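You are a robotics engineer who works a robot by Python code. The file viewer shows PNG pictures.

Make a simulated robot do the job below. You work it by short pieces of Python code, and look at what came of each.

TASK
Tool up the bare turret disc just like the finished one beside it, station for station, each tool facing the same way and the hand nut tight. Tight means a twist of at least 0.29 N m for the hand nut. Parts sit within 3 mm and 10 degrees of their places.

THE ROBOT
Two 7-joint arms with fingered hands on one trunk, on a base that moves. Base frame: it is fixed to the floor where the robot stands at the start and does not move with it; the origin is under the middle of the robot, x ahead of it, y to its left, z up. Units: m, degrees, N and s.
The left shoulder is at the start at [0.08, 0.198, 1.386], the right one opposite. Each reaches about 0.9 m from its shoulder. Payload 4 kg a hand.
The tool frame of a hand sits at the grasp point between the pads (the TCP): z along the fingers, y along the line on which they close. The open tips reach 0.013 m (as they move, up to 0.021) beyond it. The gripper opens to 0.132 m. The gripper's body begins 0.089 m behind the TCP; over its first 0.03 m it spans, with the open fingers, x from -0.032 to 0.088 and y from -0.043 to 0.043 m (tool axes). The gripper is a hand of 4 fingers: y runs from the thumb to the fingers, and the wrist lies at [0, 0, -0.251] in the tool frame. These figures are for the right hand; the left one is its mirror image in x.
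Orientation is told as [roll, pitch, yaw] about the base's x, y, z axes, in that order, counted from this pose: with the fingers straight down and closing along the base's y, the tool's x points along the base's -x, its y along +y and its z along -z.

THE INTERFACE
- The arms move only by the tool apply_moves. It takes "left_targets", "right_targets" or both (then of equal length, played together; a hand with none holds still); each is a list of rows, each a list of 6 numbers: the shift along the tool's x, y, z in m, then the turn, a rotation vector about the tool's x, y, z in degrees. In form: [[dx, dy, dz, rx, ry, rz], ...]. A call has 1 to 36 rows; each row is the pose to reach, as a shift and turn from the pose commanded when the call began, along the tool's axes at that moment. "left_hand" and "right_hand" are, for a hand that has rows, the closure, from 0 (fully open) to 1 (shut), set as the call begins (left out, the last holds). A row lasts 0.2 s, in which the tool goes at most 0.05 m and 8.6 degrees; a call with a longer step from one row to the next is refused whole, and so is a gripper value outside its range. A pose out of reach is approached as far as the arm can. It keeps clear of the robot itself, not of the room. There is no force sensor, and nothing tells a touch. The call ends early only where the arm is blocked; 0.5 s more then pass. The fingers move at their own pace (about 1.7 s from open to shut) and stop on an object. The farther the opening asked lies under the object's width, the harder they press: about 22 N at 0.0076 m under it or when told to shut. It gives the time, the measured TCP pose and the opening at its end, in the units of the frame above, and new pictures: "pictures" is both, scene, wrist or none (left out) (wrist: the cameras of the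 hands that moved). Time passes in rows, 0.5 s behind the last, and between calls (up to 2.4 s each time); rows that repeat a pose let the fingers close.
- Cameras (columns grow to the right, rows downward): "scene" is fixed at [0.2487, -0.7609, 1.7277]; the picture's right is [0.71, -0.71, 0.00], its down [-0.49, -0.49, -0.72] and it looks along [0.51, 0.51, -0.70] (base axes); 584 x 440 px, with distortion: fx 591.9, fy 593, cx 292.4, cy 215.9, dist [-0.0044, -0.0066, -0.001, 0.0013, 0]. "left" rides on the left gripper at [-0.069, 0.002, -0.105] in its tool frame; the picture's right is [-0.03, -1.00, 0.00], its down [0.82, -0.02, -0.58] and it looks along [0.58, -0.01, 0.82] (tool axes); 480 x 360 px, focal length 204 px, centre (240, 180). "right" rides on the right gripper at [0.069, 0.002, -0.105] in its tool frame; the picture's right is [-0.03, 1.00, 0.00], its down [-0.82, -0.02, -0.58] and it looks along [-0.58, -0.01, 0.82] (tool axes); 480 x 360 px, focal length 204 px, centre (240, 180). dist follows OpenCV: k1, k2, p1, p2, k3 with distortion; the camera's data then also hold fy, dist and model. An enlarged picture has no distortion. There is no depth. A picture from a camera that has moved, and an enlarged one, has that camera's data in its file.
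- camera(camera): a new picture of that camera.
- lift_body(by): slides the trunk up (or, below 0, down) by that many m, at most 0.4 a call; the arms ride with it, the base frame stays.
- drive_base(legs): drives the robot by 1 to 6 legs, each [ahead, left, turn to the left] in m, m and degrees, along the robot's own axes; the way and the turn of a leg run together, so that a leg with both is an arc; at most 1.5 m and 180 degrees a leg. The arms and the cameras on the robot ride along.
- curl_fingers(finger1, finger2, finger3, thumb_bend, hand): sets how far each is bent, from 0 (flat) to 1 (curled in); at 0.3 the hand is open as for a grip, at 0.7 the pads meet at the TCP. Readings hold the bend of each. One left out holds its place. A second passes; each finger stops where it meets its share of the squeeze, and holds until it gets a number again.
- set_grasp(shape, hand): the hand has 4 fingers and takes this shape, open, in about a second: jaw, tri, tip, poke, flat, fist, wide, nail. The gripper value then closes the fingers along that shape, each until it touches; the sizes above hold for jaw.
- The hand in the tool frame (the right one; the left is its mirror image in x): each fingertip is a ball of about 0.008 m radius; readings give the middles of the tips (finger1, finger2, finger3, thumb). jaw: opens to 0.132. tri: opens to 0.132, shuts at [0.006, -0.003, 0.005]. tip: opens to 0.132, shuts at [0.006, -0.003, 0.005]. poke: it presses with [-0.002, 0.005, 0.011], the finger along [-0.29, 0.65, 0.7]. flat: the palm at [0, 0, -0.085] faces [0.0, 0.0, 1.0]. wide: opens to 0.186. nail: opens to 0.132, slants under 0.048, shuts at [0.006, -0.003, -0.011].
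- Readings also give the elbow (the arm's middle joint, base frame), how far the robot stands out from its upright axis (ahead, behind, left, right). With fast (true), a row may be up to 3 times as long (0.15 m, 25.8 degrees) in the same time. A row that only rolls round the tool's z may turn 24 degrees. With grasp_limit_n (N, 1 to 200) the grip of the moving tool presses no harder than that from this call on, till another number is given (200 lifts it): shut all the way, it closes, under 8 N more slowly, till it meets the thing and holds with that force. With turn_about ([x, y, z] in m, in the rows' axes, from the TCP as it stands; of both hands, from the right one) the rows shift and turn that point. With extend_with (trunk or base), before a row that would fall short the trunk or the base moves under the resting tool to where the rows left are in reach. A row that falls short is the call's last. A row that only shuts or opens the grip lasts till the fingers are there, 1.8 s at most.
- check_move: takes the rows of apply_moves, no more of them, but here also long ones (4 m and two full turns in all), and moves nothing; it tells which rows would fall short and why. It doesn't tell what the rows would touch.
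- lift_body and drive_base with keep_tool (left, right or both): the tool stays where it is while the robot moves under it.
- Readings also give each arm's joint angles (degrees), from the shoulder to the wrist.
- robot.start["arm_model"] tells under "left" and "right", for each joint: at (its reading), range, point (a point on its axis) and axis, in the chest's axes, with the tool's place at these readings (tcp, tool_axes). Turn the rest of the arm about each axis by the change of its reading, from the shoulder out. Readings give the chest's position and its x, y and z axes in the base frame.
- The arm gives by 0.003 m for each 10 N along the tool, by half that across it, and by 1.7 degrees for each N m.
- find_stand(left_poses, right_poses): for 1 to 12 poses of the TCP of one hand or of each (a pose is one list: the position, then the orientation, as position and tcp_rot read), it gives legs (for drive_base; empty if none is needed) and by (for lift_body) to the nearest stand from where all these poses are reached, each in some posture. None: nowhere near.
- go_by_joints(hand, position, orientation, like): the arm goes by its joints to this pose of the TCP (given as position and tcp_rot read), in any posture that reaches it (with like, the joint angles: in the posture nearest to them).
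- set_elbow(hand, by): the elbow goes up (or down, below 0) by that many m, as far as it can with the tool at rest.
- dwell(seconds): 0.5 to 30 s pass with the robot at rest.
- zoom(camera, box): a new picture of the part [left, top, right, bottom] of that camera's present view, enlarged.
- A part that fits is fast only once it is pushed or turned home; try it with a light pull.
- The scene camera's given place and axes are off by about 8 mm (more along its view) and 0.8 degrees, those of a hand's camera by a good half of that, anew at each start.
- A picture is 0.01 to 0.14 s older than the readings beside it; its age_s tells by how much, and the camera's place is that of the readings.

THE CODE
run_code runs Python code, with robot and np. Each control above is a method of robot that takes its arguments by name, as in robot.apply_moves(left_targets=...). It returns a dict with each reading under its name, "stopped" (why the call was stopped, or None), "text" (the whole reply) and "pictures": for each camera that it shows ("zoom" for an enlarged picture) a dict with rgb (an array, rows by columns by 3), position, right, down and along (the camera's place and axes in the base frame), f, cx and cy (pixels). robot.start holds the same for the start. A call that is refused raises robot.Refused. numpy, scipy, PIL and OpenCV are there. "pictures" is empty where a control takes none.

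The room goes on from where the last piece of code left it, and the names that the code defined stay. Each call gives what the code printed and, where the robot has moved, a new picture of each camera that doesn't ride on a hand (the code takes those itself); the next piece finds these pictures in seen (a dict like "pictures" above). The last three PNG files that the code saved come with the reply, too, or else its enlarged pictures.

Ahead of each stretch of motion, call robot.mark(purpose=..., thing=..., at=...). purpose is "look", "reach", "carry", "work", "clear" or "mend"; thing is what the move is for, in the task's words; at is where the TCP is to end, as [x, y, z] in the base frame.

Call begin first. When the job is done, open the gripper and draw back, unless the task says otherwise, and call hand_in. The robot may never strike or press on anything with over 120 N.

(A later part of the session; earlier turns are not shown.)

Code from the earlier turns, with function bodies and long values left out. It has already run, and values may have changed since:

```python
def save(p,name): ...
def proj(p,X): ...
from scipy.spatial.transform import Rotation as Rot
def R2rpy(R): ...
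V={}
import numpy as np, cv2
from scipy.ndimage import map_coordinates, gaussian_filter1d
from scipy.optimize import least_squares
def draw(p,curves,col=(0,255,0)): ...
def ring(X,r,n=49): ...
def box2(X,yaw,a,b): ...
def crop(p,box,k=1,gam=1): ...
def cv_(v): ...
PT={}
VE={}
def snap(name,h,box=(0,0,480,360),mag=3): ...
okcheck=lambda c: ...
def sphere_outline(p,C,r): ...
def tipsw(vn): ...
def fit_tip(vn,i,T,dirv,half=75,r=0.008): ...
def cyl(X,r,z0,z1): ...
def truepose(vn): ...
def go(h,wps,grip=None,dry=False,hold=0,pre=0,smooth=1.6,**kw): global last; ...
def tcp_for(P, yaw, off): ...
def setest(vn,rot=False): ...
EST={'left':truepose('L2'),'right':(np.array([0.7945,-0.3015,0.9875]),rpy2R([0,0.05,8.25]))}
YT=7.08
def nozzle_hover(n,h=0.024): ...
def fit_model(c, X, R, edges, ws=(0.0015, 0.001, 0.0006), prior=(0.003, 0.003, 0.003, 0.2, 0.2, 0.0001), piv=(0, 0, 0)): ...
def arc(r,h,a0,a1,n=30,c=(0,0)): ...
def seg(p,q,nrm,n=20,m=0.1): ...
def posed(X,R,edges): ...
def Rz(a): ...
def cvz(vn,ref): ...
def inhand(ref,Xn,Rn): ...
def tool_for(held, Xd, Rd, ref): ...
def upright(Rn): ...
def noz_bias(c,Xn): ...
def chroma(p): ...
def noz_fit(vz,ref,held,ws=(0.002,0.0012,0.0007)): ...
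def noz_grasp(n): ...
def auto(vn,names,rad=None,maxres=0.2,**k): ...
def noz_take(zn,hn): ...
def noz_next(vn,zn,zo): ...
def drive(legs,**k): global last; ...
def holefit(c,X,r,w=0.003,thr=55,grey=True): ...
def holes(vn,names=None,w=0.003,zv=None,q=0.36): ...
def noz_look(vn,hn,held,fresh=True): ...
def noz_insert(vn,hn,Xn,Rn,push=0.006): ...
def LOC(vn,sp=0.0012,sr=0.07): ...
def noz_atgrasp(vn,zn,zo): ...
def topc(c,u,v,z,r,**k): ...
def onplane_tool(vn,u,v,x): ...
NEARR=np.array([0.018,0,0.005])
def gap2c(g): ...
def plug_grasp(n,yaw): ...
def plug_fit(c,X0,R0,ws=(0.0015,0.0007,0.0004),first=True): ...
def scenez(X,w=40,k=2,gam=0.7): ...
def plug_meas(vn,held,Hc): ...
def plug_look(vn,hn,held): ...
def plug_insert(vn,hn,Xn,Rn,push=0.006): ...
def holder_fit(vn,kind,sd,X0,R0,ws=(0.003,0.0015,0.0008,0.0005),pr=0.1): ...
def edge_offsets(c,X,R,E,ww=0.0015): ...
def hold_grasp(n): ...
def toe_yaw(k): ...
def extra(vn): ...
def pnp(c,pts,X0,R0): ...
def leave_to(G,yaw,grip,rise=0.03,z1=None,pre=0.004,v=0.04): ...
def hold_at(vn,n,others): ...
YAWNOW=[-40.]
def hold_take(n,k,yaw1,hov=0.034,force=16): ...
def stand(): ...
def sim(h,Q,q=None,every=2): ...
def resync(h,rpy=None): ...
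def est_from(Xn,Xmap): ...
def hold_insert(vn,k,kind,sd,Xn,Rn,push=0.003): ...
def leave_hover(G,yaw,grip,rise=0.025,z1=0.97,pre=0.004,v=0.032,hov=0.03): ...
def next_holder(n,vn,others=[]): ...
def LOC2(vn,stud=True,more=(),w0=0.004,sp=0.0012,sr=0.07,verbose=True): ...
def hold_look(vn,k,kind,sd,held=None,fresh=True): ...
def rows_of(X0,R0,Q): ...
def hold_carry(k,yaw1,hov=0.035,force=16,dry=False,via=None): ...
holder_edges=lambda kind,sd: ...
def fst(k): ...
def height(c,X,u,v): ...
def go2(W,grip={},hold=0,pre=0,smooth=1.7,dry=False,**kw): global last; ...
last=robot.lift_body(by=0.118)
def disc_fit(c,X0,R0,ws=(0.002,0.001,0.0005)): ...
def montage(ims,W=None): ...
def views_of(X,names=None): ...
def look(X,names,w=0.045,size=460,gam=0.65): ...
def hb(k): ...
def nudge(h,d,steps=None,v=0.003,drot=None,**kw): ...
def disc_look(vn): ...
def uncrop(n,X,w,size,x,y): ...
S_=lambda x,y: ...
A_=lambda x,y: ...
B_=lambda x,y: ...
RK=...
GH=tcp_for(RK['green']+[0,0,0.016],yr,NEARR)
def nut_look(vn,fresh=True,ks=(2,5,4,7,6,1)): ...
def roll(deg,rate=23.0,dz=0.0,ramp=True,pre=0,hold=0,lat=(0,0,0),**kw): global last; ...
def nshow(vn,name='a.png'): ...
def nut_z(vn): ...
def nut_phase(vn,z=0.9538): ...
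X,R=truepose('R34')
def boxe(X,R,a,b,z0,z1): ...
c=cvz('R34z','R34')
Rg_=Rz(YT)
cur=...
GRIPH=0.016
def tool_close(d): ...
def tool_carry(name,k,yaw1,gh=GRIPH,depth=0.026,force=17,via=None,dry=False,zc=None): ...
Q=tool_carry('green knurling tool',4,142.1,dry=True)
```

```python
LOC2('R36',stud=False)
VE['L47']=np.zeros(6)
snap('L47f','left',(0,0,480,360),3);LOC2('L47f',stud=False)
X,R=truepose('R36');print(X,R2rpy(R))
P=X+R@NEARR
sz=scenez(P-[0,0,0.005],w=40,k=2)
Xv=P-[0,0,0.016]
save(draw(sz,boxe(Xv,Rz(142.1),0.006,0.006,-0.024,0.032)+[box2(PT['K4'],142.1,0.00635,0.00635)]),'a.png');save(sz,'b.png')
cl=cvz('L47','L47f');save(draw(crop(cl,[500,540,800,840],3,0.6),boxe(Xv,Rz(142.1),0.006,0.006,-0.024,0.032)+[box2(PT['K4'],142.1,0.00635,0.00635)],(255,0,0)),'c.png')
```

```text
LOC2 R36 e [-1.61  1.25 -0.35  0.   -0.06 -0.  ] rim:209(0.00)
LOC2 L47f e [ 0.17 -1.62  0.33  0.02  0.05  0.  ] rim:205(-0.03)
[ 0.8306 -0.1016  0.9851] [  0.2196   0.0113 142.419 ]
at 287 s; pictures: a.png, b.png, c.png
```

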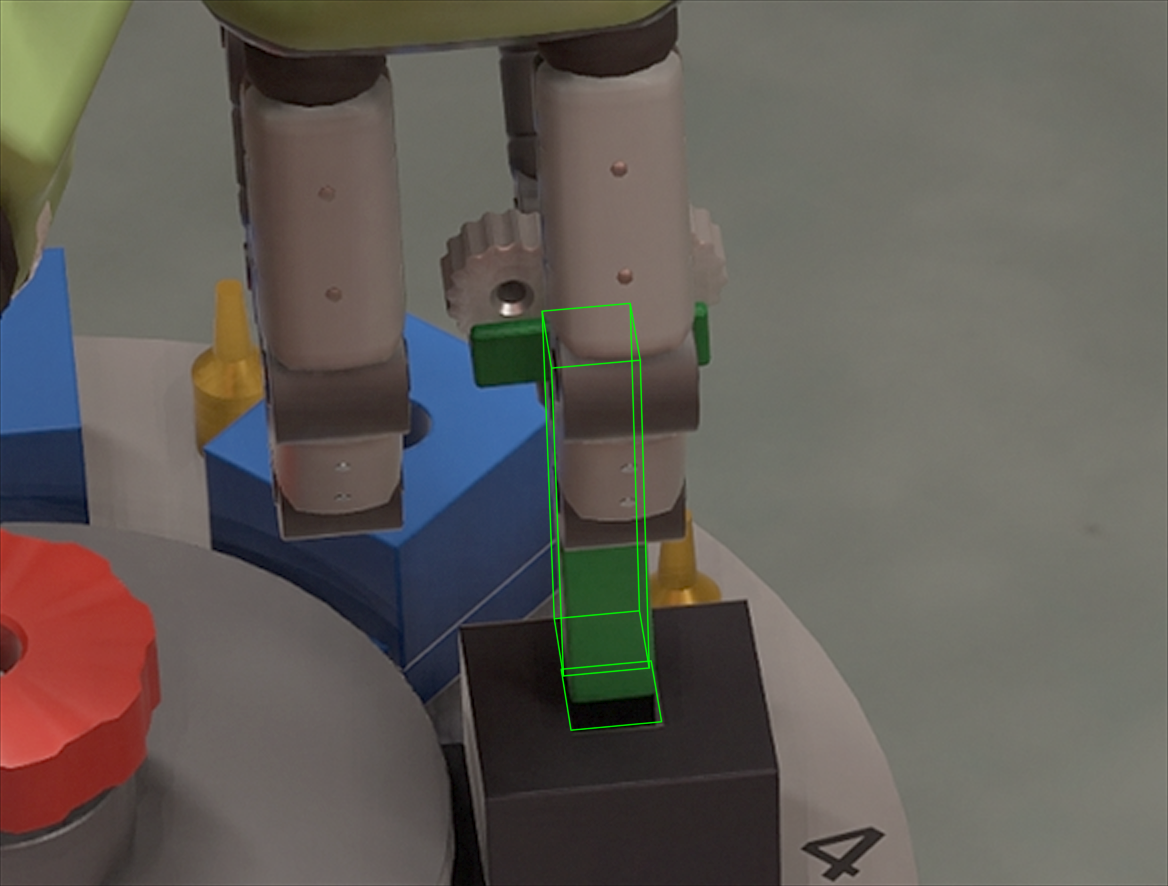

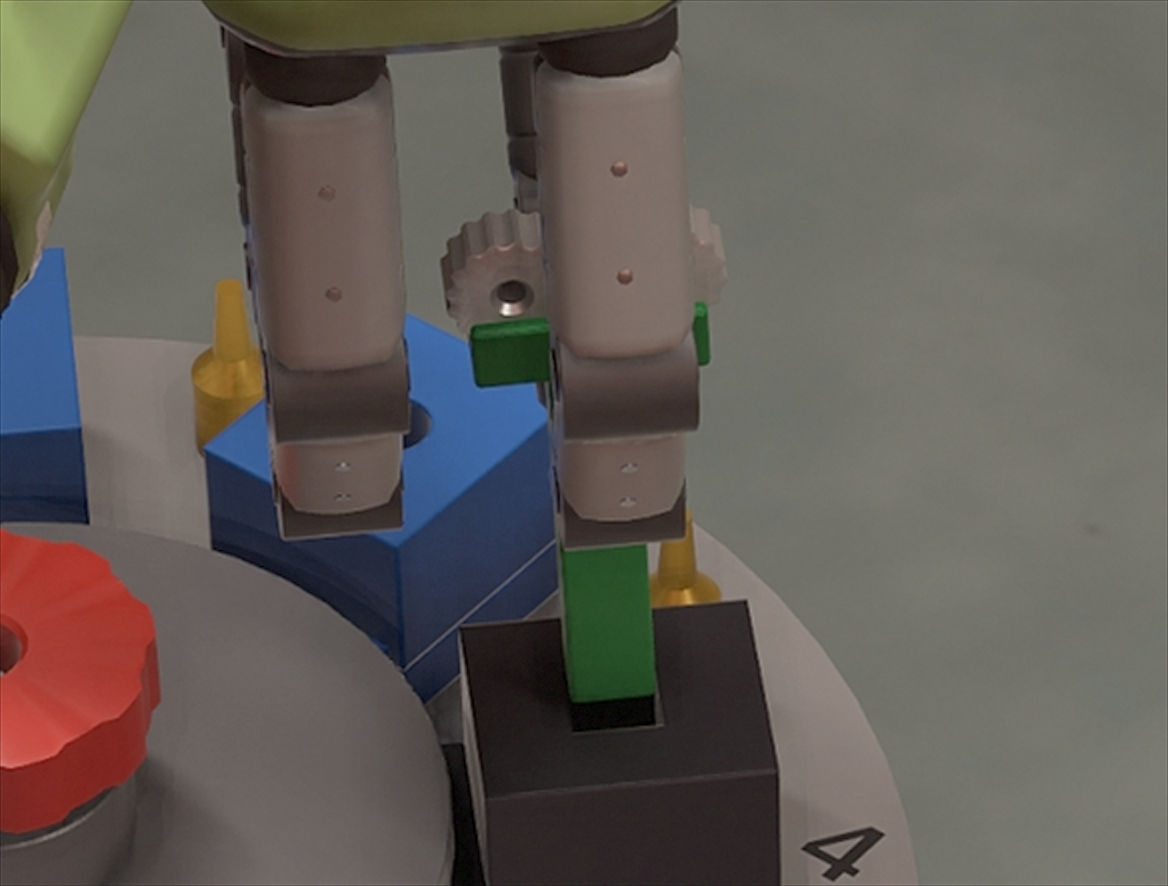

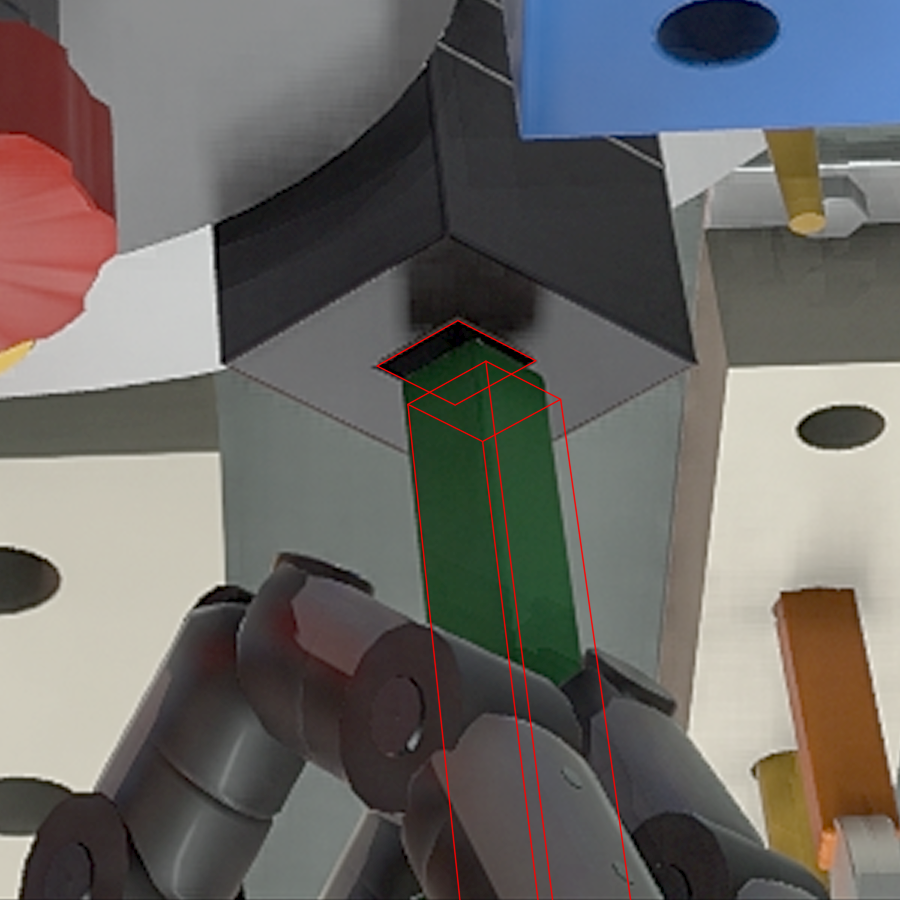

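```python
def _prep(c):
    if '_f' not in c or c['_f'].shape[:2]!=c['rgb'].shape[:2]: c['_f']=255*(c['rgb'].astype(np.float32)/255)**0.6
    return c['_f']
def measure(c,P,T,wmm):
    im=_prep(c);uv=proj(c,P);t=proj(c,P+T*1e-4)-uv;t/=np.linalg.norm(t,axis=1)[:,None];n=np.c_[-t[:,1],t[:,0]]
    sc=c['f']/((P-c['position'])@c['along'])/1000
    w=wmm*sc.mean();s=np.arange(-w-2,w+2.01,0.25);G=0
    for o in(-1.5,0,1.5):
        Q=uv[:,None]+o*t[:,None]+s[None,:,None]*n[:,None]
        G=G+np.stack([map_coordinates(im[...,k],[Q[...,1],Q[...,0]],order=1,mode='nearest') for k in range(3)],-1)/3
    g=np.linalg.norm(gaussian_filter1d(G,3.5,axis=1,order=1),axis=2)*4
    g[:,np.abs(s)>w]=0
    i=np.clip(g.argmax(1),1,len(s)-2);a=np.arange(len(P));den=g[a,i-1]-2*g[a,i]+g[a,i+1]
    off=s[i]+0.25*np.clip(np.where(den<0,0.5*(g[a,i-1]-g[a,i+1])/np.where(den<0,den,-1),0),-1,1)
    H,W=im.shape[:2];ok=(g[a,i]>2.5)&(np.abs(s[i])<w-0.3)&(uv[:,0]>3)&(uv[:,1]>3)&(uv[:,0]<W-3)&(uv[:,1]<H-3)
    return uv+off[:,None]*n,n,sc,ok
def shank_edges(c,X,R,rc,zr,bottom=True,re=0.0007,hw=0.006,n=14):
    # X: centre of the shank's lower end; body frame points and tangents on the silhouette
    cb=R.T@(np.array(c['position'])-X);E=[]
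    az=np.arctan2(cb[1],cb[0]);D=np.hypot(*cb[:2])
    for sg in(-1,1):
        a=az+sg*np.pi/2
        for _ in range(4):
            nn=np.array([np.cos(a),np.sin(a)]);p=np.sign(nn)*(hw-rc)+rc*nn;d=cb[:2]-p;a=np.arctan2(d[1],d[0])+sg*np.pi/2
        z=np.linspace(zr[0],zr[1],n);E.append((np.c_[np.tile(p,(n,1)),z],np.tile([0,0,1.],(n,1))))
    if bottom:
        if rc<hw-1e-4: faces=[(np.array([np.cos(a),np.sin(a),0]),np.linspace(-0.0045,0.0045,n)) for a in np.radians([0,90,180,270]) if np.cos(a-az)>0.45]
        else: faces=[(np.array([np.cos(a),np.sin(a),0]),np.zeros(1)) for a in az+np.radians(np.linspace(-55,55,n))]
        Ps=[];Ts=[]
        for nn,ts in faces:
            T=np.array([-nn[1],nn[0],0]);p0=nn*(hw-re)+[0,0,re];m=np.cross(T,cb-p0);m/=np.linalg.norm(m);m*=np.sign(m@nn)
            Ps+=[p0+re*m+t*T for t in ts];Ts+=[T]*len(ts)
        E.append((np.array(Ps),np.array(Ts)))
    return E
def holder_outline(k,sides=(0,1,2,3),bore=True):
    P=PT[('B%d' if k in(2,5,6) else 'K%d')%k];R=Rz(toe_yaw(k));E=[];t=np.linspace(-0.85,0.85,16)[:,None]
    for i,(c0,T,L) in enumerate([([0.020,0],[0,1],0.018),([-0.0005,0.018],[1,0],0.0205),([-0.021,0],[0,1],0.018),([-0.0005,-0.018],[1,0],0.0205)]):
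        if i in sides: E.append((P+np.c_[np.array(c0)+t*L*np.array(T),np.zeros(16)]@R.T,np.tile(R@np.r_[T,0],(16,1))))
    return E
def shift_view(c,E,ws=(1.2,0.6,0.4)):
    c=dict(c)
    for w in ws:
        A=[];b=[]
        for P,T in E:
            tg,n,sc,ok=measure(c,P,T,w);A.append(n[ok]);b.append(((tg-proj(c,P))*n).sum(1)[ok])
        A=np.vstack(A);b=np.concatenate(b);r=least_squares(lambda x:np.r_[A@x-b,0.02*x],[0,0],loss='cauchy',f_scale=0.5)
        c['cx']+=r.x[0];c['cy']+=r.x[1]
    return c
def fit_shank(views,X,R,rc,ws=(2.0,1.0,0.5,0.4),prior=(3,3,3,3,3,3),extra=None):
    X0,R0=X.copy(),R.copy()
    for w in ws:
        M=[]
        for c,zr,bt,wt in views:
            for P,T in shank_edges(c,X,R,rc,zr,bt)+(extra(c,X,R) if extra else []):
                tg,n,sc,ok=measure(c,X+P@R.T,T@R.T,w);M.append((c,P[ok],tg[ok],n[ok],sc[ok],wt))
        def pz(x): return X0+x[:3]*1e-3,Rot.from_rotvec(np.radians(x[3:])).as_matrix()@R0
        def rs(x):
            Xx,Rx=pz(x);return [wt*((proj(c,Xx+P@Rx.T).reshape(-1,2)-tg)*n).sum(1)/sc if len(P) else np.zeros(0) for c,P,tg,n,sc,wt in M]
        x0=np.r_[(X-X0)*1e3,np.degrees(Rot.from_matrix(R@R0.T).as_rotvec())]
        r=least_squares(lambda x:np.r_[np.concatenate(rs(x)),0.1*x/np.array(prior)],x0,loss='soft_l1',f_scale=0.08)
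        X,R=pz(r.x)
    print('   res',[(len(q),round(float(np.median(q)),2)) for q in rs(r.x) if len(q)])
    return X,R
def shank_draw(c,X,R,rc,zr,k,size=520,w=0.024,zc=0.012):
    cur=[X+P@R.T for P,T in shank_edges(c,X,R,rc,zr)];P=PT[('B%d' if k in(2,5,6) else 'K%d')%k]
    u,v=proj(c,X+[0,0,zc]);s=c['f']*w/((X-c['position'])@c['along']);H,W=c['rgb'].shape[:2]
    l=int(np.clip(u-s,0,W-2*s-1));t=int(np.clip(v-s,0,H-2*s-1))
    cc=crop({k_:v_ for k_,v_ in c.items() if k_!='_f'},[l,t,l+int(2*s),t+int(2*s)],size/int(2*s),0.6)
    d=draw(cc,cur,(255,255,0));d=draw(d,[ring(P,0.00633) if k in(2,5,6) else box2(P,toe_yaw(k),0.00635,0.00635)]+[p for p,_ in holder_outline(k)],(255,0,0))
    return d['rgb'] if isinstance(d,dict) else d
cr=shift_view(cvz('R36z','R36'),holder_outline(4,(1,2,3)));cs=shift_view(sz,holder_outline(4));cl2=shift_view(cl,holder_outline(4))
print(cr['cx']-V['R36z']['cx'],cr['cy']-V['R36z']['cy'],cs['cx']-sz['cx'],cs['cy']-sz['cy'],cl2['cx']-cl['cx'],cl2['cy']-cl['cy'])
X0=PT['K4']+[0.0015,0.0019,0.003]
vs=[(cr,(0.002,0.028),True,1),(cs,(0.002,0.024),True,1),(cl2,(0.003,0.028),True,0.5)]
Xn,Rn=fit_shank(vs,X0,Rz(142.1),0.0008)
print((Xn-PT['K4'])*1e3,np.degrees(Rot.from_matrix(Rn@Rz(142.1).T).as_rotvec()))
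save(montage([shank_draw(c,Xn,Rn,0.0008,zr,4) for c,zr,_,_ in vs]),'a.png')
```

```text
-3.5615993945330615 -4.373505188748936 2.7528765639798394 4.699763505721876 0.253691078807492 0.035656808921032734
   res [(14, 0.02), (14, 0.01), (14, 0.03), (11, -0.01), (13, -0.16), (14, 0.02), (13, -0.01), (13, -0.13)]
[1.158  2.1477 2.9674] [-1.588  -0.3235 -0.7297]
at 287 s; pictures: a.png
```

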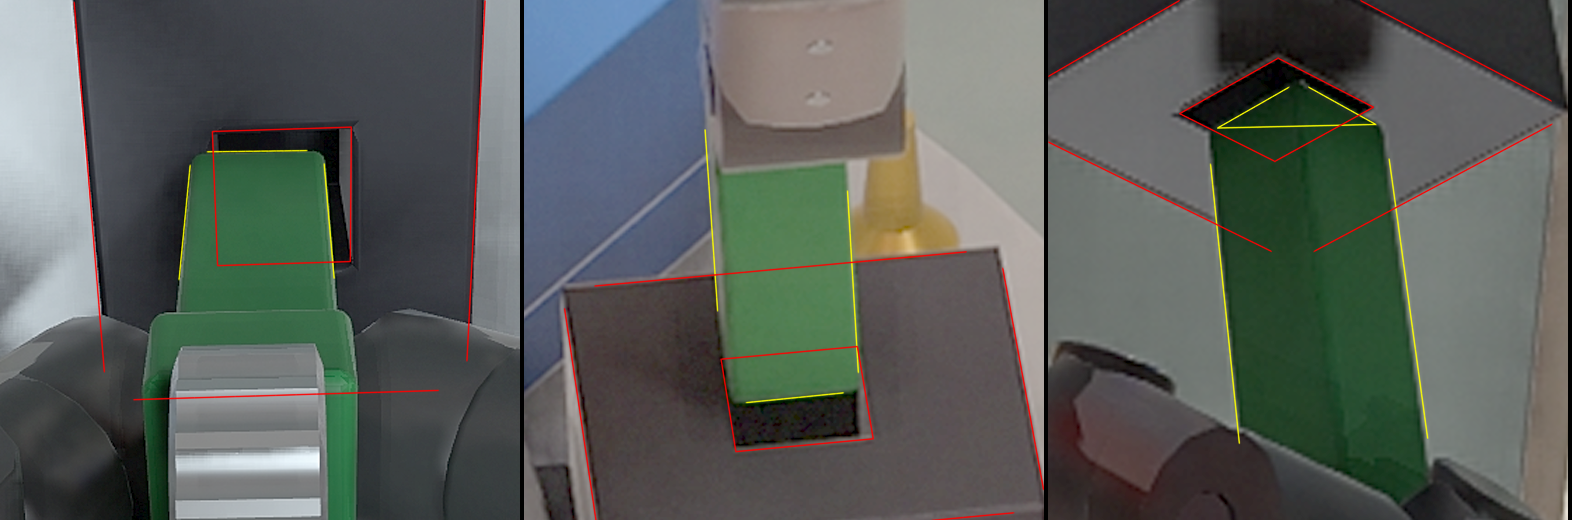

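```python
vs=[(cr,(0.002,0.032),True,1),(cs,(0.0015,0.013),True,1),(cl2,(0.003,0.028),True,0.7)]
for rc in (0.0008,0.0012):
    Xn,Rn=fit_shank(vs,X0,Rz(142.1),rc)
    print((Xn-PT['K4'])*1e3,np.degrees(Rot.from_matrix(Rz(142.1).T@Rn).as_rotvec()))
save(montage([shank_draw(c,Xn,Rn,0.0012,zr,4) for c,zr,_,_ in vs]),'a.png')
X,R=truepose('R36');print('in tool',(R.T@(Xn-X)*1e3).round(2),R.T@Rn[:,2])
c=crop(cr,[0,100,600,700],1.8,0.6)
save(draw(c,boxe(Xn,Rn,0.006,0.006,0,0.056)+boxe(Xn,Rn,0.016,0.006,0.056,0.066)),'b.png')
c=crop(cs,[300,100,900,800],1.5,1)
save(draw(c,boxe(Xn,Rn,0.006,0.006,0,0.056)+boxe(Xn,Rn,0.016,0.006,0.056,0.066)),'c.png')
```

```text
res [(14, 0.0), (14, 0.01), (14, 0.04), (11, -0.01), (14, -0.01), (14, 0.0), (13, -0.01), (5, -0.17)]
[1.1133 2.0433 3.0826] [1.1362 0.909  0.3207]
   res [(14, 0.02), (14, -0.09), (14, 0.03), (12, -0.06), (14, -0.04), (14, 0.01), (14, -0.13), (13, -0.04), (4, -0.2)]
[1.0897 1.9436 3.1539] [1.2223 1.4491 0.927 ]
in tool [18.4   1.65 48.16] [-0.0251 -0.0174 -0.9995]
at 287 s; pictures: a.png, b.png, c.png
```

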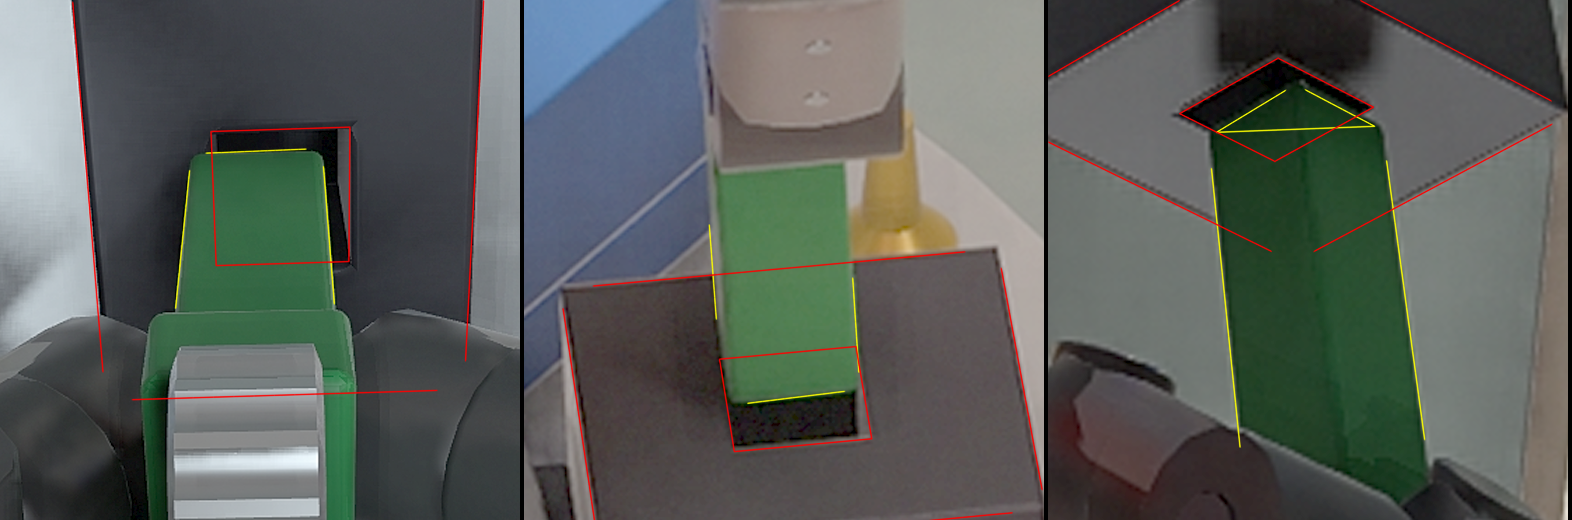

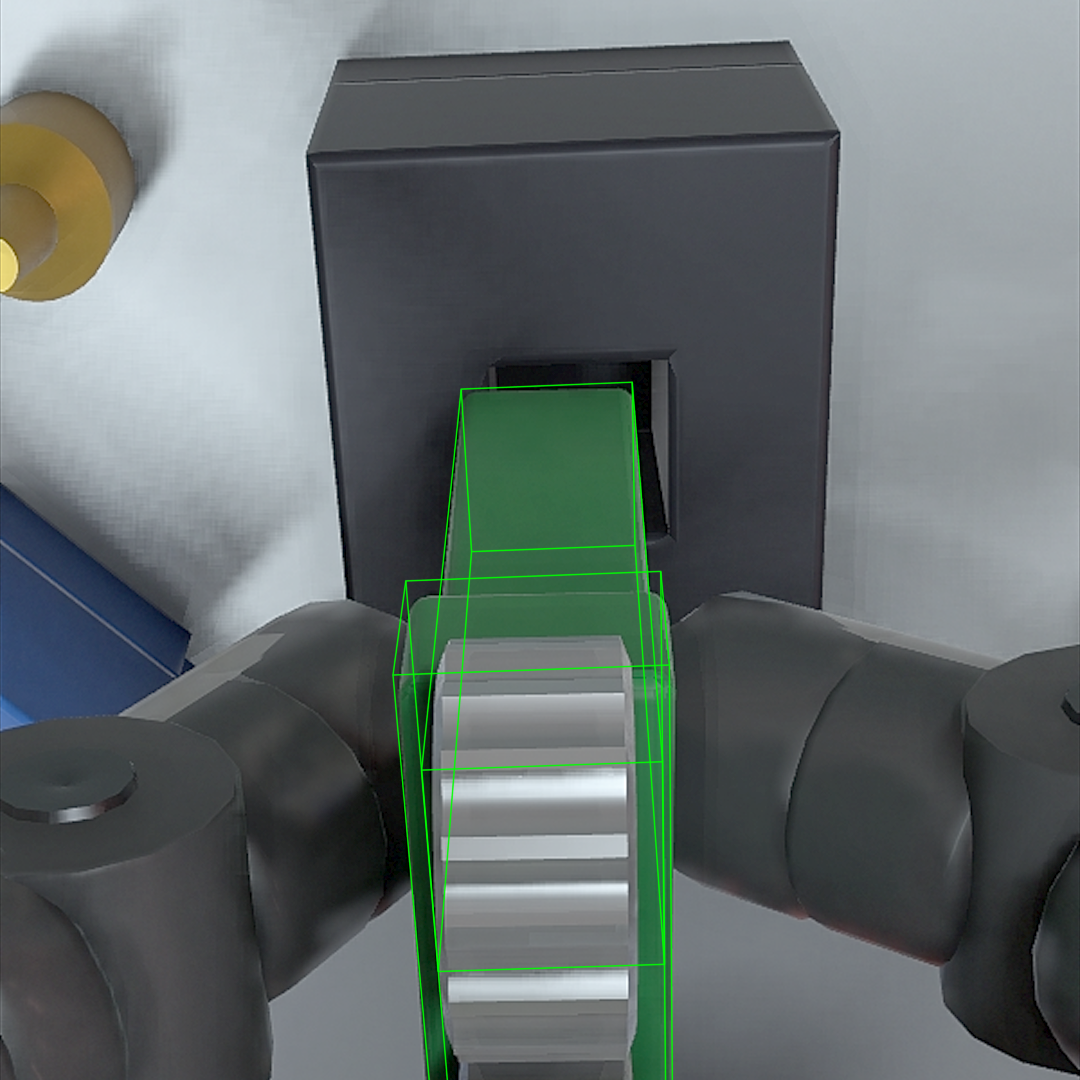

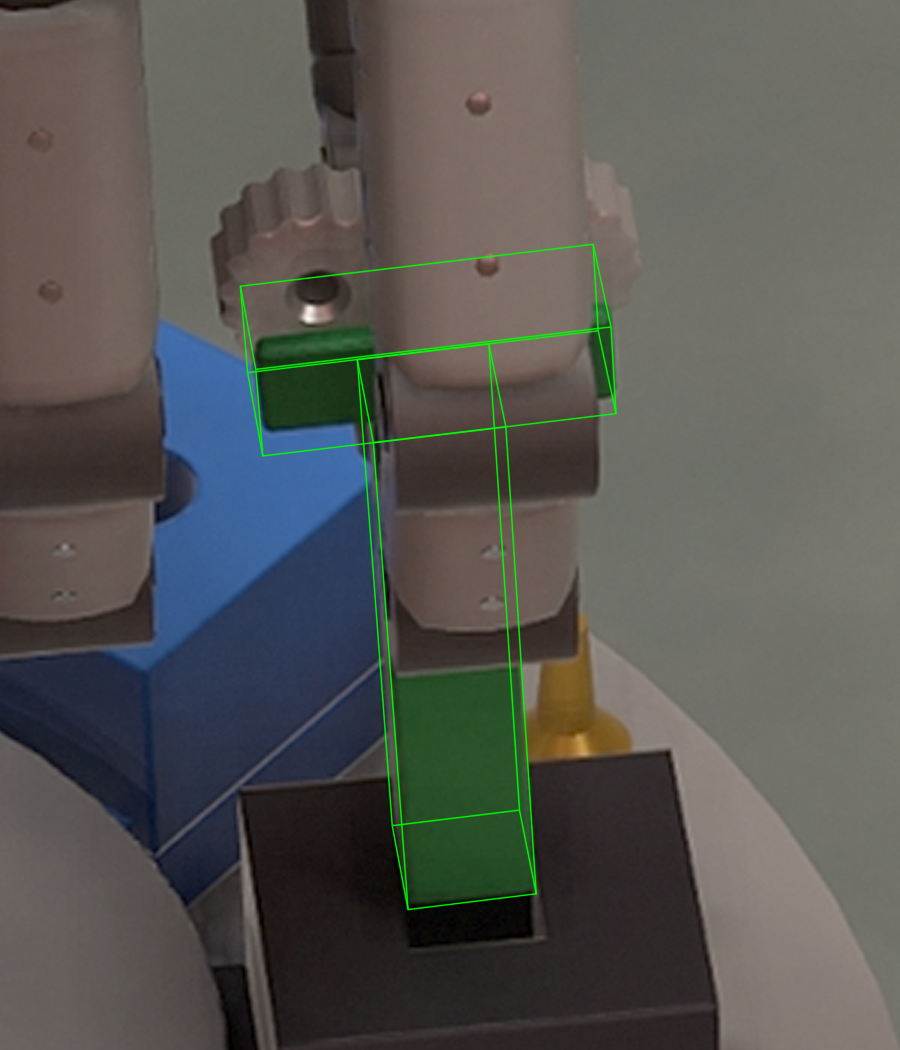

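```python
def Pk(k): return PT[('B%d' if k in(2,5,6) else 'K%d')%k]
def tool_align(vn,k,Xn,Rn,zs,Rd=None,**kw):
    # move the hand so that the held shank stands upright over the bore, its end at the heights zs
    Xt,Rt=truepose(vn);X0,R0_=EST['right']
    Rd=Rd if Rd is not None else (Rz(toe_yaw(k)) if k in(1,4,7) else upright(Rn))
    dR=Rd@Rn.T;W=[]
    for z,v in zs:
        Xd=Pk(k)+[0,0,z]+dR@(Xt-Xn);e=R2rpy(dR@R0_);e[2]=YAWNOW[0]+((e[2]-YAWNOW[0]+180)%360-180)
        W.append((X0+(Xd-Xt),e,v,1.5))
    go('right',W,smooth=0.5,**kw)
def tool_views(vn,k,left=True):
    snap(vn,'right',(0,0,480,330),3);snap(vn+'z','right',(190,60,290,200),6);LOC2(vn,stud=False)
    cr=shift_view(cvz(vn+'z',vn),holder_outline(k))
    sz=scenez(Pk(k)+[0,0,0.025],w=40,k=2);cs=shift_view(sz,holder_outline(k))
    u,v=proj(cv_('L47f'),Pk(k)+[0,0,0.02]);u/=3;v/=3
    snap(vn+'l','left',(int(u-40),int(v-35),int(u+40),int(v+35)),6)
    cl=dict(V[vn+'l']);ref=cv_('L47f');raw=V['L47f']
    cl=shift_view(cvz(vn+'l','L47f'),holder_outline(k),ws=(2.5,1.2,0.6))
    return cr,cs,cl
Rn=Rz(142.1)@Rot.from_rotvec(np.radians([0.95,1.1,-0.4])).as_matrix();Xn=PT['K4']+np.array([1.1,2.0,3.1])*1e-3
tool_align('R36',4,Xn,Rn,[(0.0018,0.002)])
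cr,cs,cl2=tool_views('R37',4)
vs=[(cr,(0.002,0.032),True,1),(cs,(0.0015,0.013),True,1),(cl2,(0.003,0.028),True,0.7)]
Xn,Rn=fit_shank(vs,PT['K4']+[0,0,0.002],Rz(142.1),0.001,ws=(1.2,0.8,0.5,0.4))
print((Xn-PT['K4'])*1e3,np.degrees(Rot.from_matrix(Rz(142.1).T@Rn).as_rotvec()))
save(montage([shank_draw(c,Xn,Rn,0.001,zr,4) for c,zr,_,_ in vs]),'a.png')
```

```text
t 287.8 right [ 0.8296 -0.1074  0.9856] [ -0.72  -0.91 142.38] read [0.8283, -0.1077, 0.9854] gap 0.0058 stopped None
   tips [[0.0176, 0.0114, 0.0036], [-0.0181, 0.0039, 0.0048], [-0.0182, -0.0056, 0.0033], [0.0185, -0.0104, 0.0038]] q [-16.5, -14.1, 63.4, 57.3, 130.8, 134.9, -78.5]
   rows 3 cam-aim mm [1.7 1.1 0.8] read-aim [0.5 0.8 0.6] chest z 1.4295
LOC2 R37 e [-0.11  0.92 -1.27  0.01 -0.13 -0.  ] rim:211(-0.00)
   res [(14, 0.02), (12, -0.09), (14, -0.09), (14, 0.02), (14, 0.04), (14, -0.0), (13, -0.16), (14, 0.04), (24, 0.03)]
[ 0.5762 -1.406   1.1557] [0.0925 0.9048 0.6511]
at 288 s; pictures: scene, a.png
```

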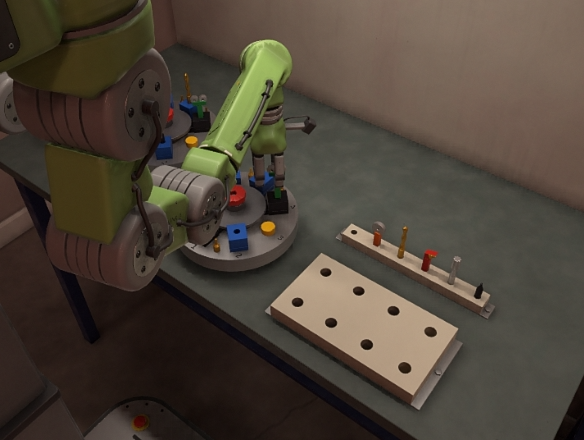

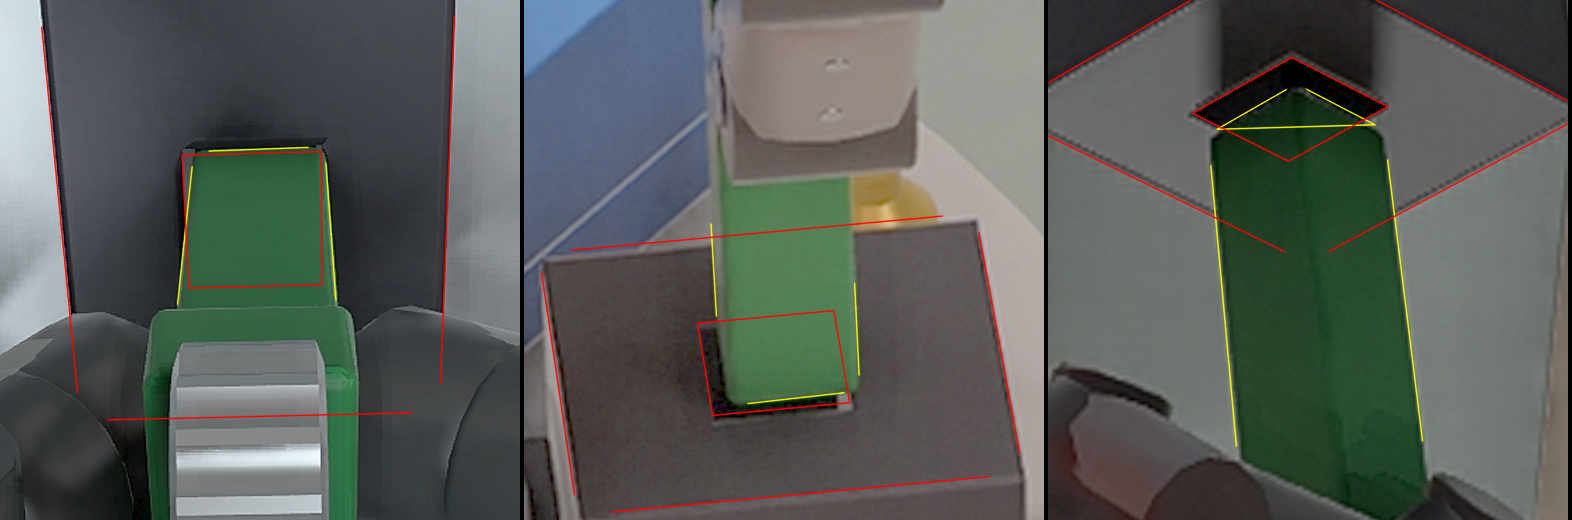

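```python
def shifted(c,dx,dy):
    c=dict(c);c['cx']+=dx;c['cy']+=dy;return c
def tool_views(vn,k,fresh=True,rsides=(1,2,3)):
    global SZ
    if fresh:
        snap(vn,'right',(0,0,480,330),3);snap(vn+'z','right',(190,60,290,200),6)
        SZ[vn]=scenez(Pk(k)+[0,0,0.025],w=40,k=2)
        u,v=proj(cv_('L47f'),Pk(k)+[0,0,0.02]);u/=3;v/=3
        snap(vn+'l','left',(int(u-40),int(v-35),int(u+40),int(v+35)),6)
    LOC2(vn,stud=False)
    a=cvz(vn+'z',vn);cr=shift_view(a,holder_outline(k,rsides),ws=(0.9,0.5,0.4))
    b=shifted(SZ[vn],2.5,3.5);cs=shift_view(b,holder_outline(k),ws=(0.8,0.5,0.4))
    d=cvz(vn+'l','L47f');cl=shift_view(d,holder_outline(k),ws=(2.0,1.0,0.6))
    print('   shifts px',np.round([cr['cx']-a['cx'],cr['cy']-a['cy'],cs['cx']-SZ[vn]['cx'],cs['cy']-SZ[vn]['cy'],cl['cx']-d['cx'],cl['cy']-d['cy']],1))
    return cr,cs,cl
SZ={}
cr,cs,cl2=tool_views('R37b',4)
vs=[(cr,(0.002,0.032),True,1),(cs,(0.0015,0.013),True,1),(cl2,(0.003,0.028),True,0.7)]
Xn,Rn=fit_shank(vs,PT['K4']+[0.0004,-0.001,0.002],Rz(142.1),0.001,ws=(0.8,0.5,0.4))
print((Xn-PT['K4'])*1e3,np.degrees(Rot.from_matrix(Rz(142.1).T@Rn).as_rotvec()))
save(montage([shank_draw(c,Xn,Rn,0.001,zr,4,w=0.03) for c,zr,_,_ in vs]),'a.png')
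save(draw(crop(cr,[0,100,600,700],1.8,0.6),[p for p,_ in holder_outline(4)]+[box2(Pk(4),142.1,0.00635,0.00635)],(255,0,0)),'b.png')
```

```text
LOC2 R37b e [-0.1   0.92 -1.28  0.01 -0.13 -0.  ] rim:211(-0.00)
   shifts px [ 2.6  1.   2.3  3.5  0.1 -0.3]
   res [(11, 0.22), (13, -0.09), (7, -0.42), (14, 0.01), (14, 0.01), (14, 0.07), (7, -0.1), (12, 0.0), (24, -0.04)]
[ 0.7951 -0.8059  1.7046] [-1.2485  0.9564  0.4478]
at 288 s; pictures: a.png, b.png
```

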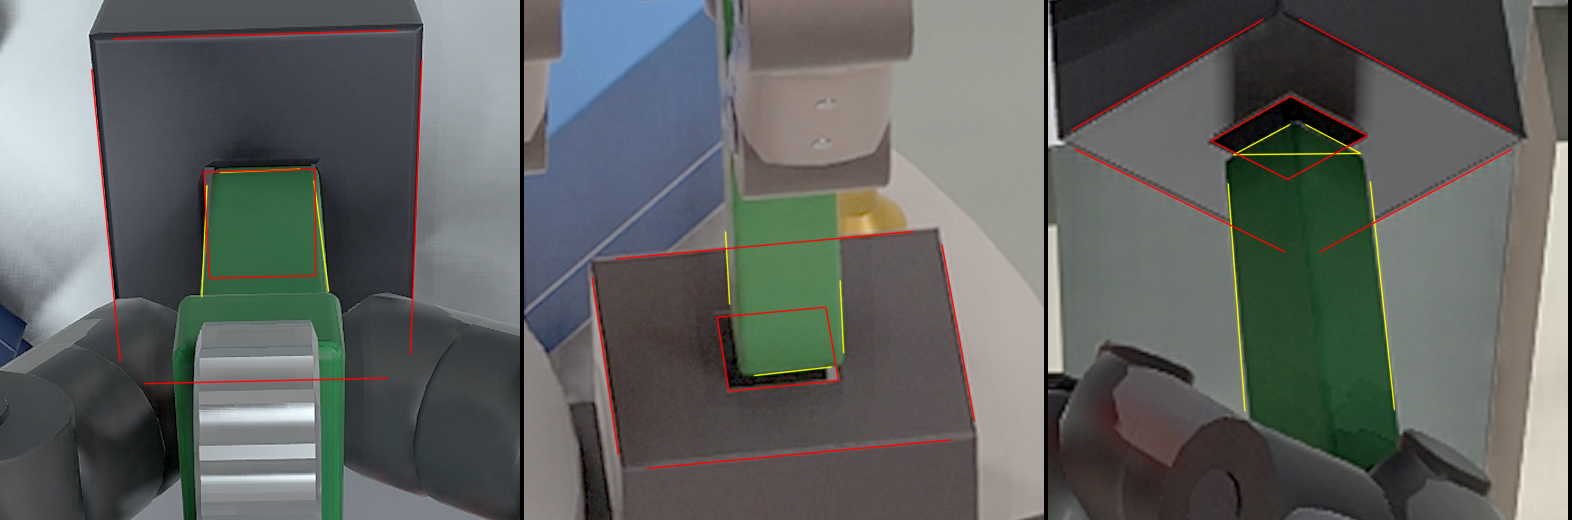

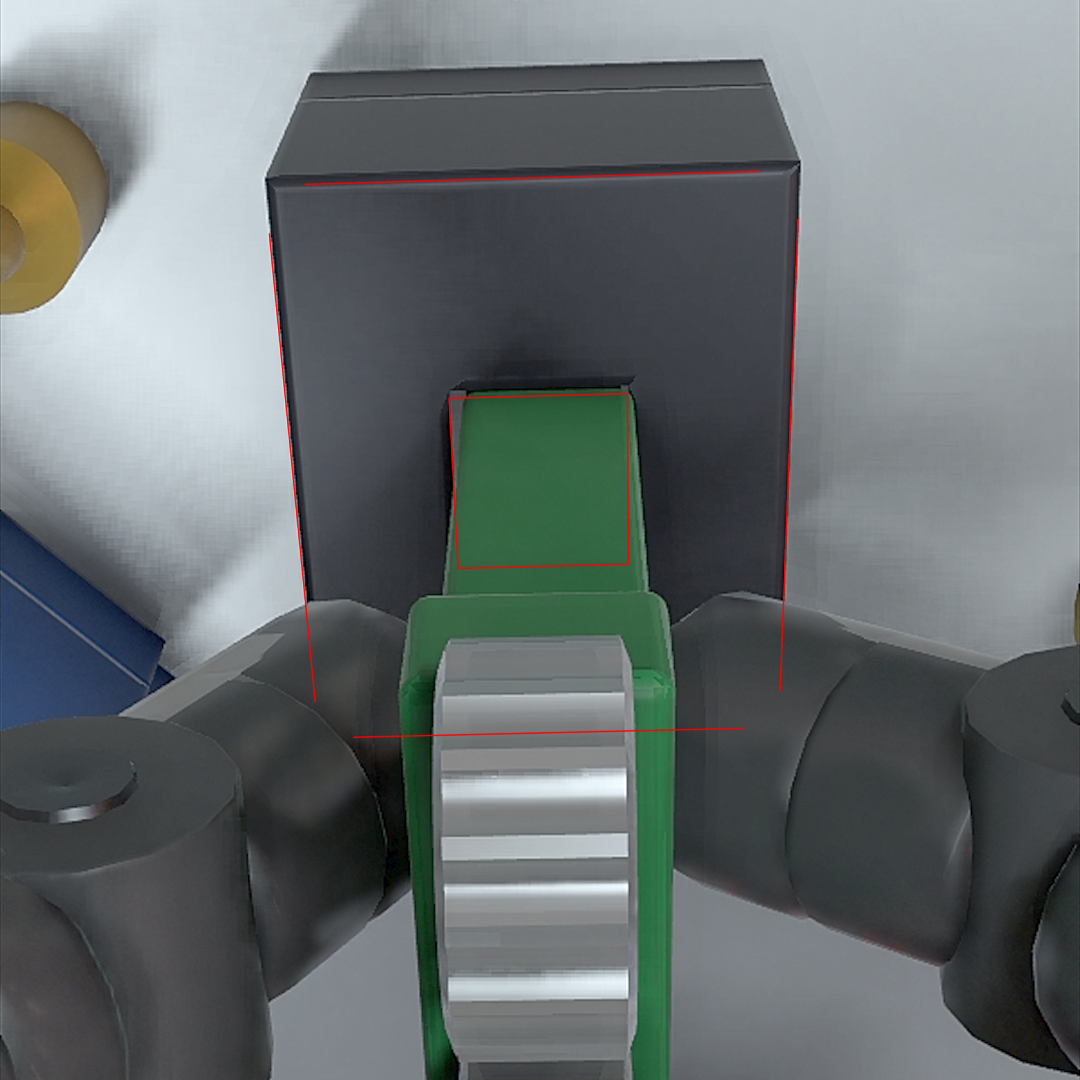

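```python
robot.mark(purpose='work',thing='green knurling tool (push home in its holder)',at=list(map(float,tcp_for(Pk(4)+[0,0,0.016],142.1,NEARR))))
z0=truepose('R37b')[0][2]
nudge('right',[-0.0004,0.0010,-0.0075],steps=[[-0.0004,0.0010,-0.0003]],v=0.0025)
cr,cs,cl2=tool_views('R38',4);print('dz',(truepose('R38')[0][2]-z0)*1e3)
save(montage([shank_draw(c,Pk(4)-[0,0,0.005],Rz(142.1),0.001,(0.006,0.02),4,w=0.03,zc=0.02) for c in (cr,cs,cl2)]),'a.png')
```

```text
t 288.8 right [ 0.8274 -0.1059  0.9767] [ -0.8   -1.47 142.47] read [0.8278, -0.1053, 0.9761] gap 0.0058 stopped None
   tips [[0.0176, 0.0114, 0.0036], [-0.0181, 0.0039, 0.0048], [-0.0182, -0.0056, 0.0033], [0.0185, -0.0104, 0.0038]] q [-16.4, -13.7, 62.0, 57.4, 132.1, 133.7, -77.7]
   rows 4 cam-aim mm [-0.   1.6 -0.6] read-aim [ 0.4  2.2 -1.2] chest z 1.4295
LOC2 R38 e [ 0.71 -0.03 -0.27 -0.02 -0.05 -0.  ] rim:197(-0.01)
   shifts px [ 2.6  1.   2.4  3.5 -0.   0. ]
dz -7.891818137552464
at 289 s; pictures: scene, a.png
```

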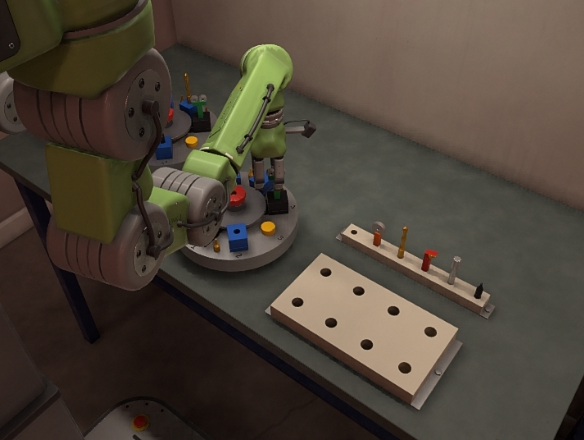

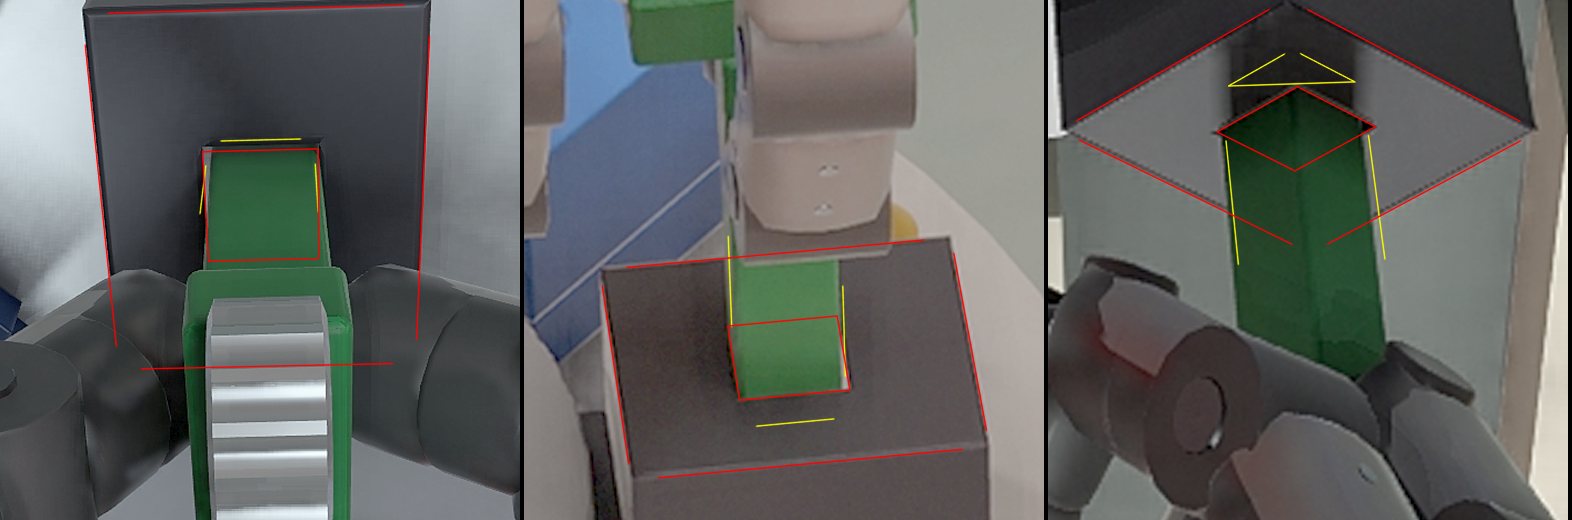

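```python
c=shifted(SZ['R38'],2.4,3.5)
Xg=fst(4);Xg[2]=0.9338
cf=scenez(Xg+[0,0,0.025],w=40,k=2)
def ticks(c,P,k,off,zs): 
    Q=P+Rz(toe_yaw(k))@np.array(off);return [np.array([Q+[0,0,z]-Rz(toe_yaw(k))[:,0]*0.002,Q+[0,0,z]+Rz(toe_yaw(k))[:,0]*0.002]) for z in zs]
a=draw(c,ticks(c,Pk(4),4,[0.014,0.006,0],np.arange(0.030,0.075,0.005)),(255,0,0))
b=draw(cf,ticks(cf,Xg,4,[0.014,0.006,0],np.arange(0.030,0.075,0.005))+[box2(Xg,142.1,0.00635,0.00635)],(255,0,0))
save(a,'a.png');save(b,'b.png')
```

```text
at 289 s; pictures: a.png, b.png
```

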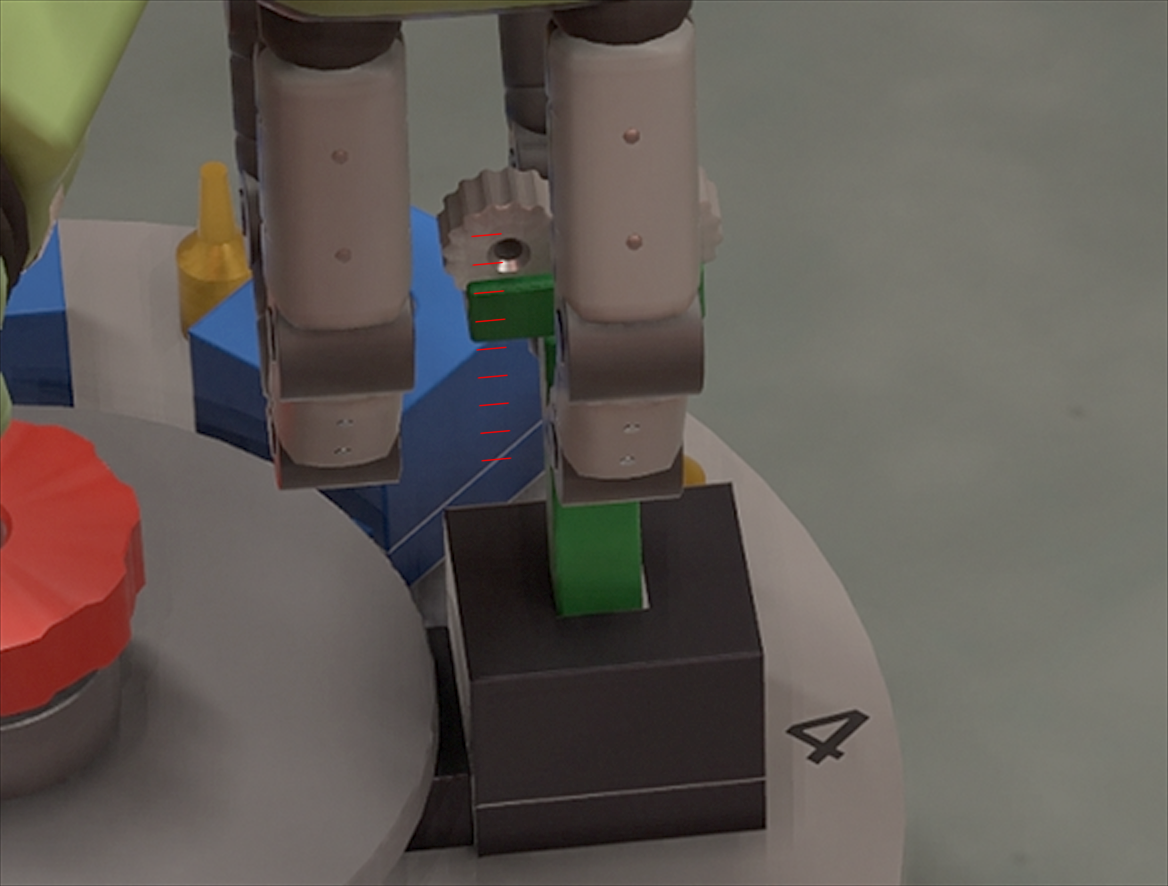

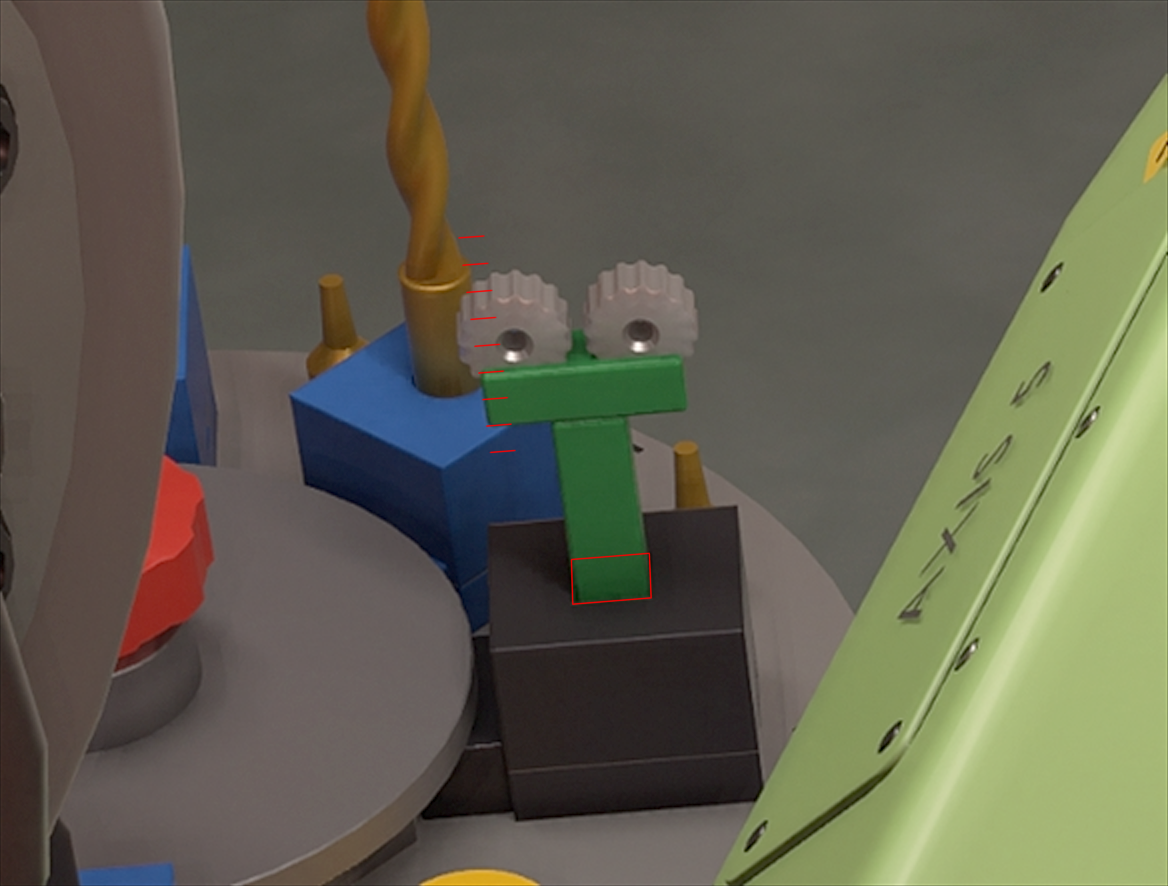

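```python
z0=truepose('R38')[0][2]
nudge('right',[0,0,-0.0215],v=0.006)
cr,cs,cl2=tool_views('R39',4);print('dz',(truepose('R39')[0][2]-z0)*1e3)
c=cs;save(draw(c,ticks(c,Pk(4),4,[0.014,0.006,0],np.arange(0.030,0.075,0.005)),(255,0,0)),'a.png');save(crop(V['R39z'],[0,100,600,700],1.5,0.6),'b.png')
```

```text
t 290.4 right [ 0.8294 -0.1055  0.9582] [ -0.91  -1.12 142.48] read [0.8286, -0.1054, 0.9587] gap 0.0057 stopped None
   tips [[0.0177, 0.0115, 0.0042], [-0.0181, 0.0039, 0.0048], [-0.0182, -0.0056, 0.0033], [0.0189, -0.0095, 0.0038]] q [-16.4, -12.7, 58.3, 57.9, 134.6, 129.6, -75.0]
   rows 5 cam-aim mm [2.  2.  2.4] read-aim [1.2 2.1 2.9] chest z 1.4292
LOC2 R39 e [-0.36 -0.08  0.09 -0.   -0.1   0.  ] rim:190(-0.01)
   shifts px [ 2.5  1.5  1.9  3.8 -1.5 -0.7]
dz -18.17333539971189
at 290 s; pictures: scene, a.png, b.png
```

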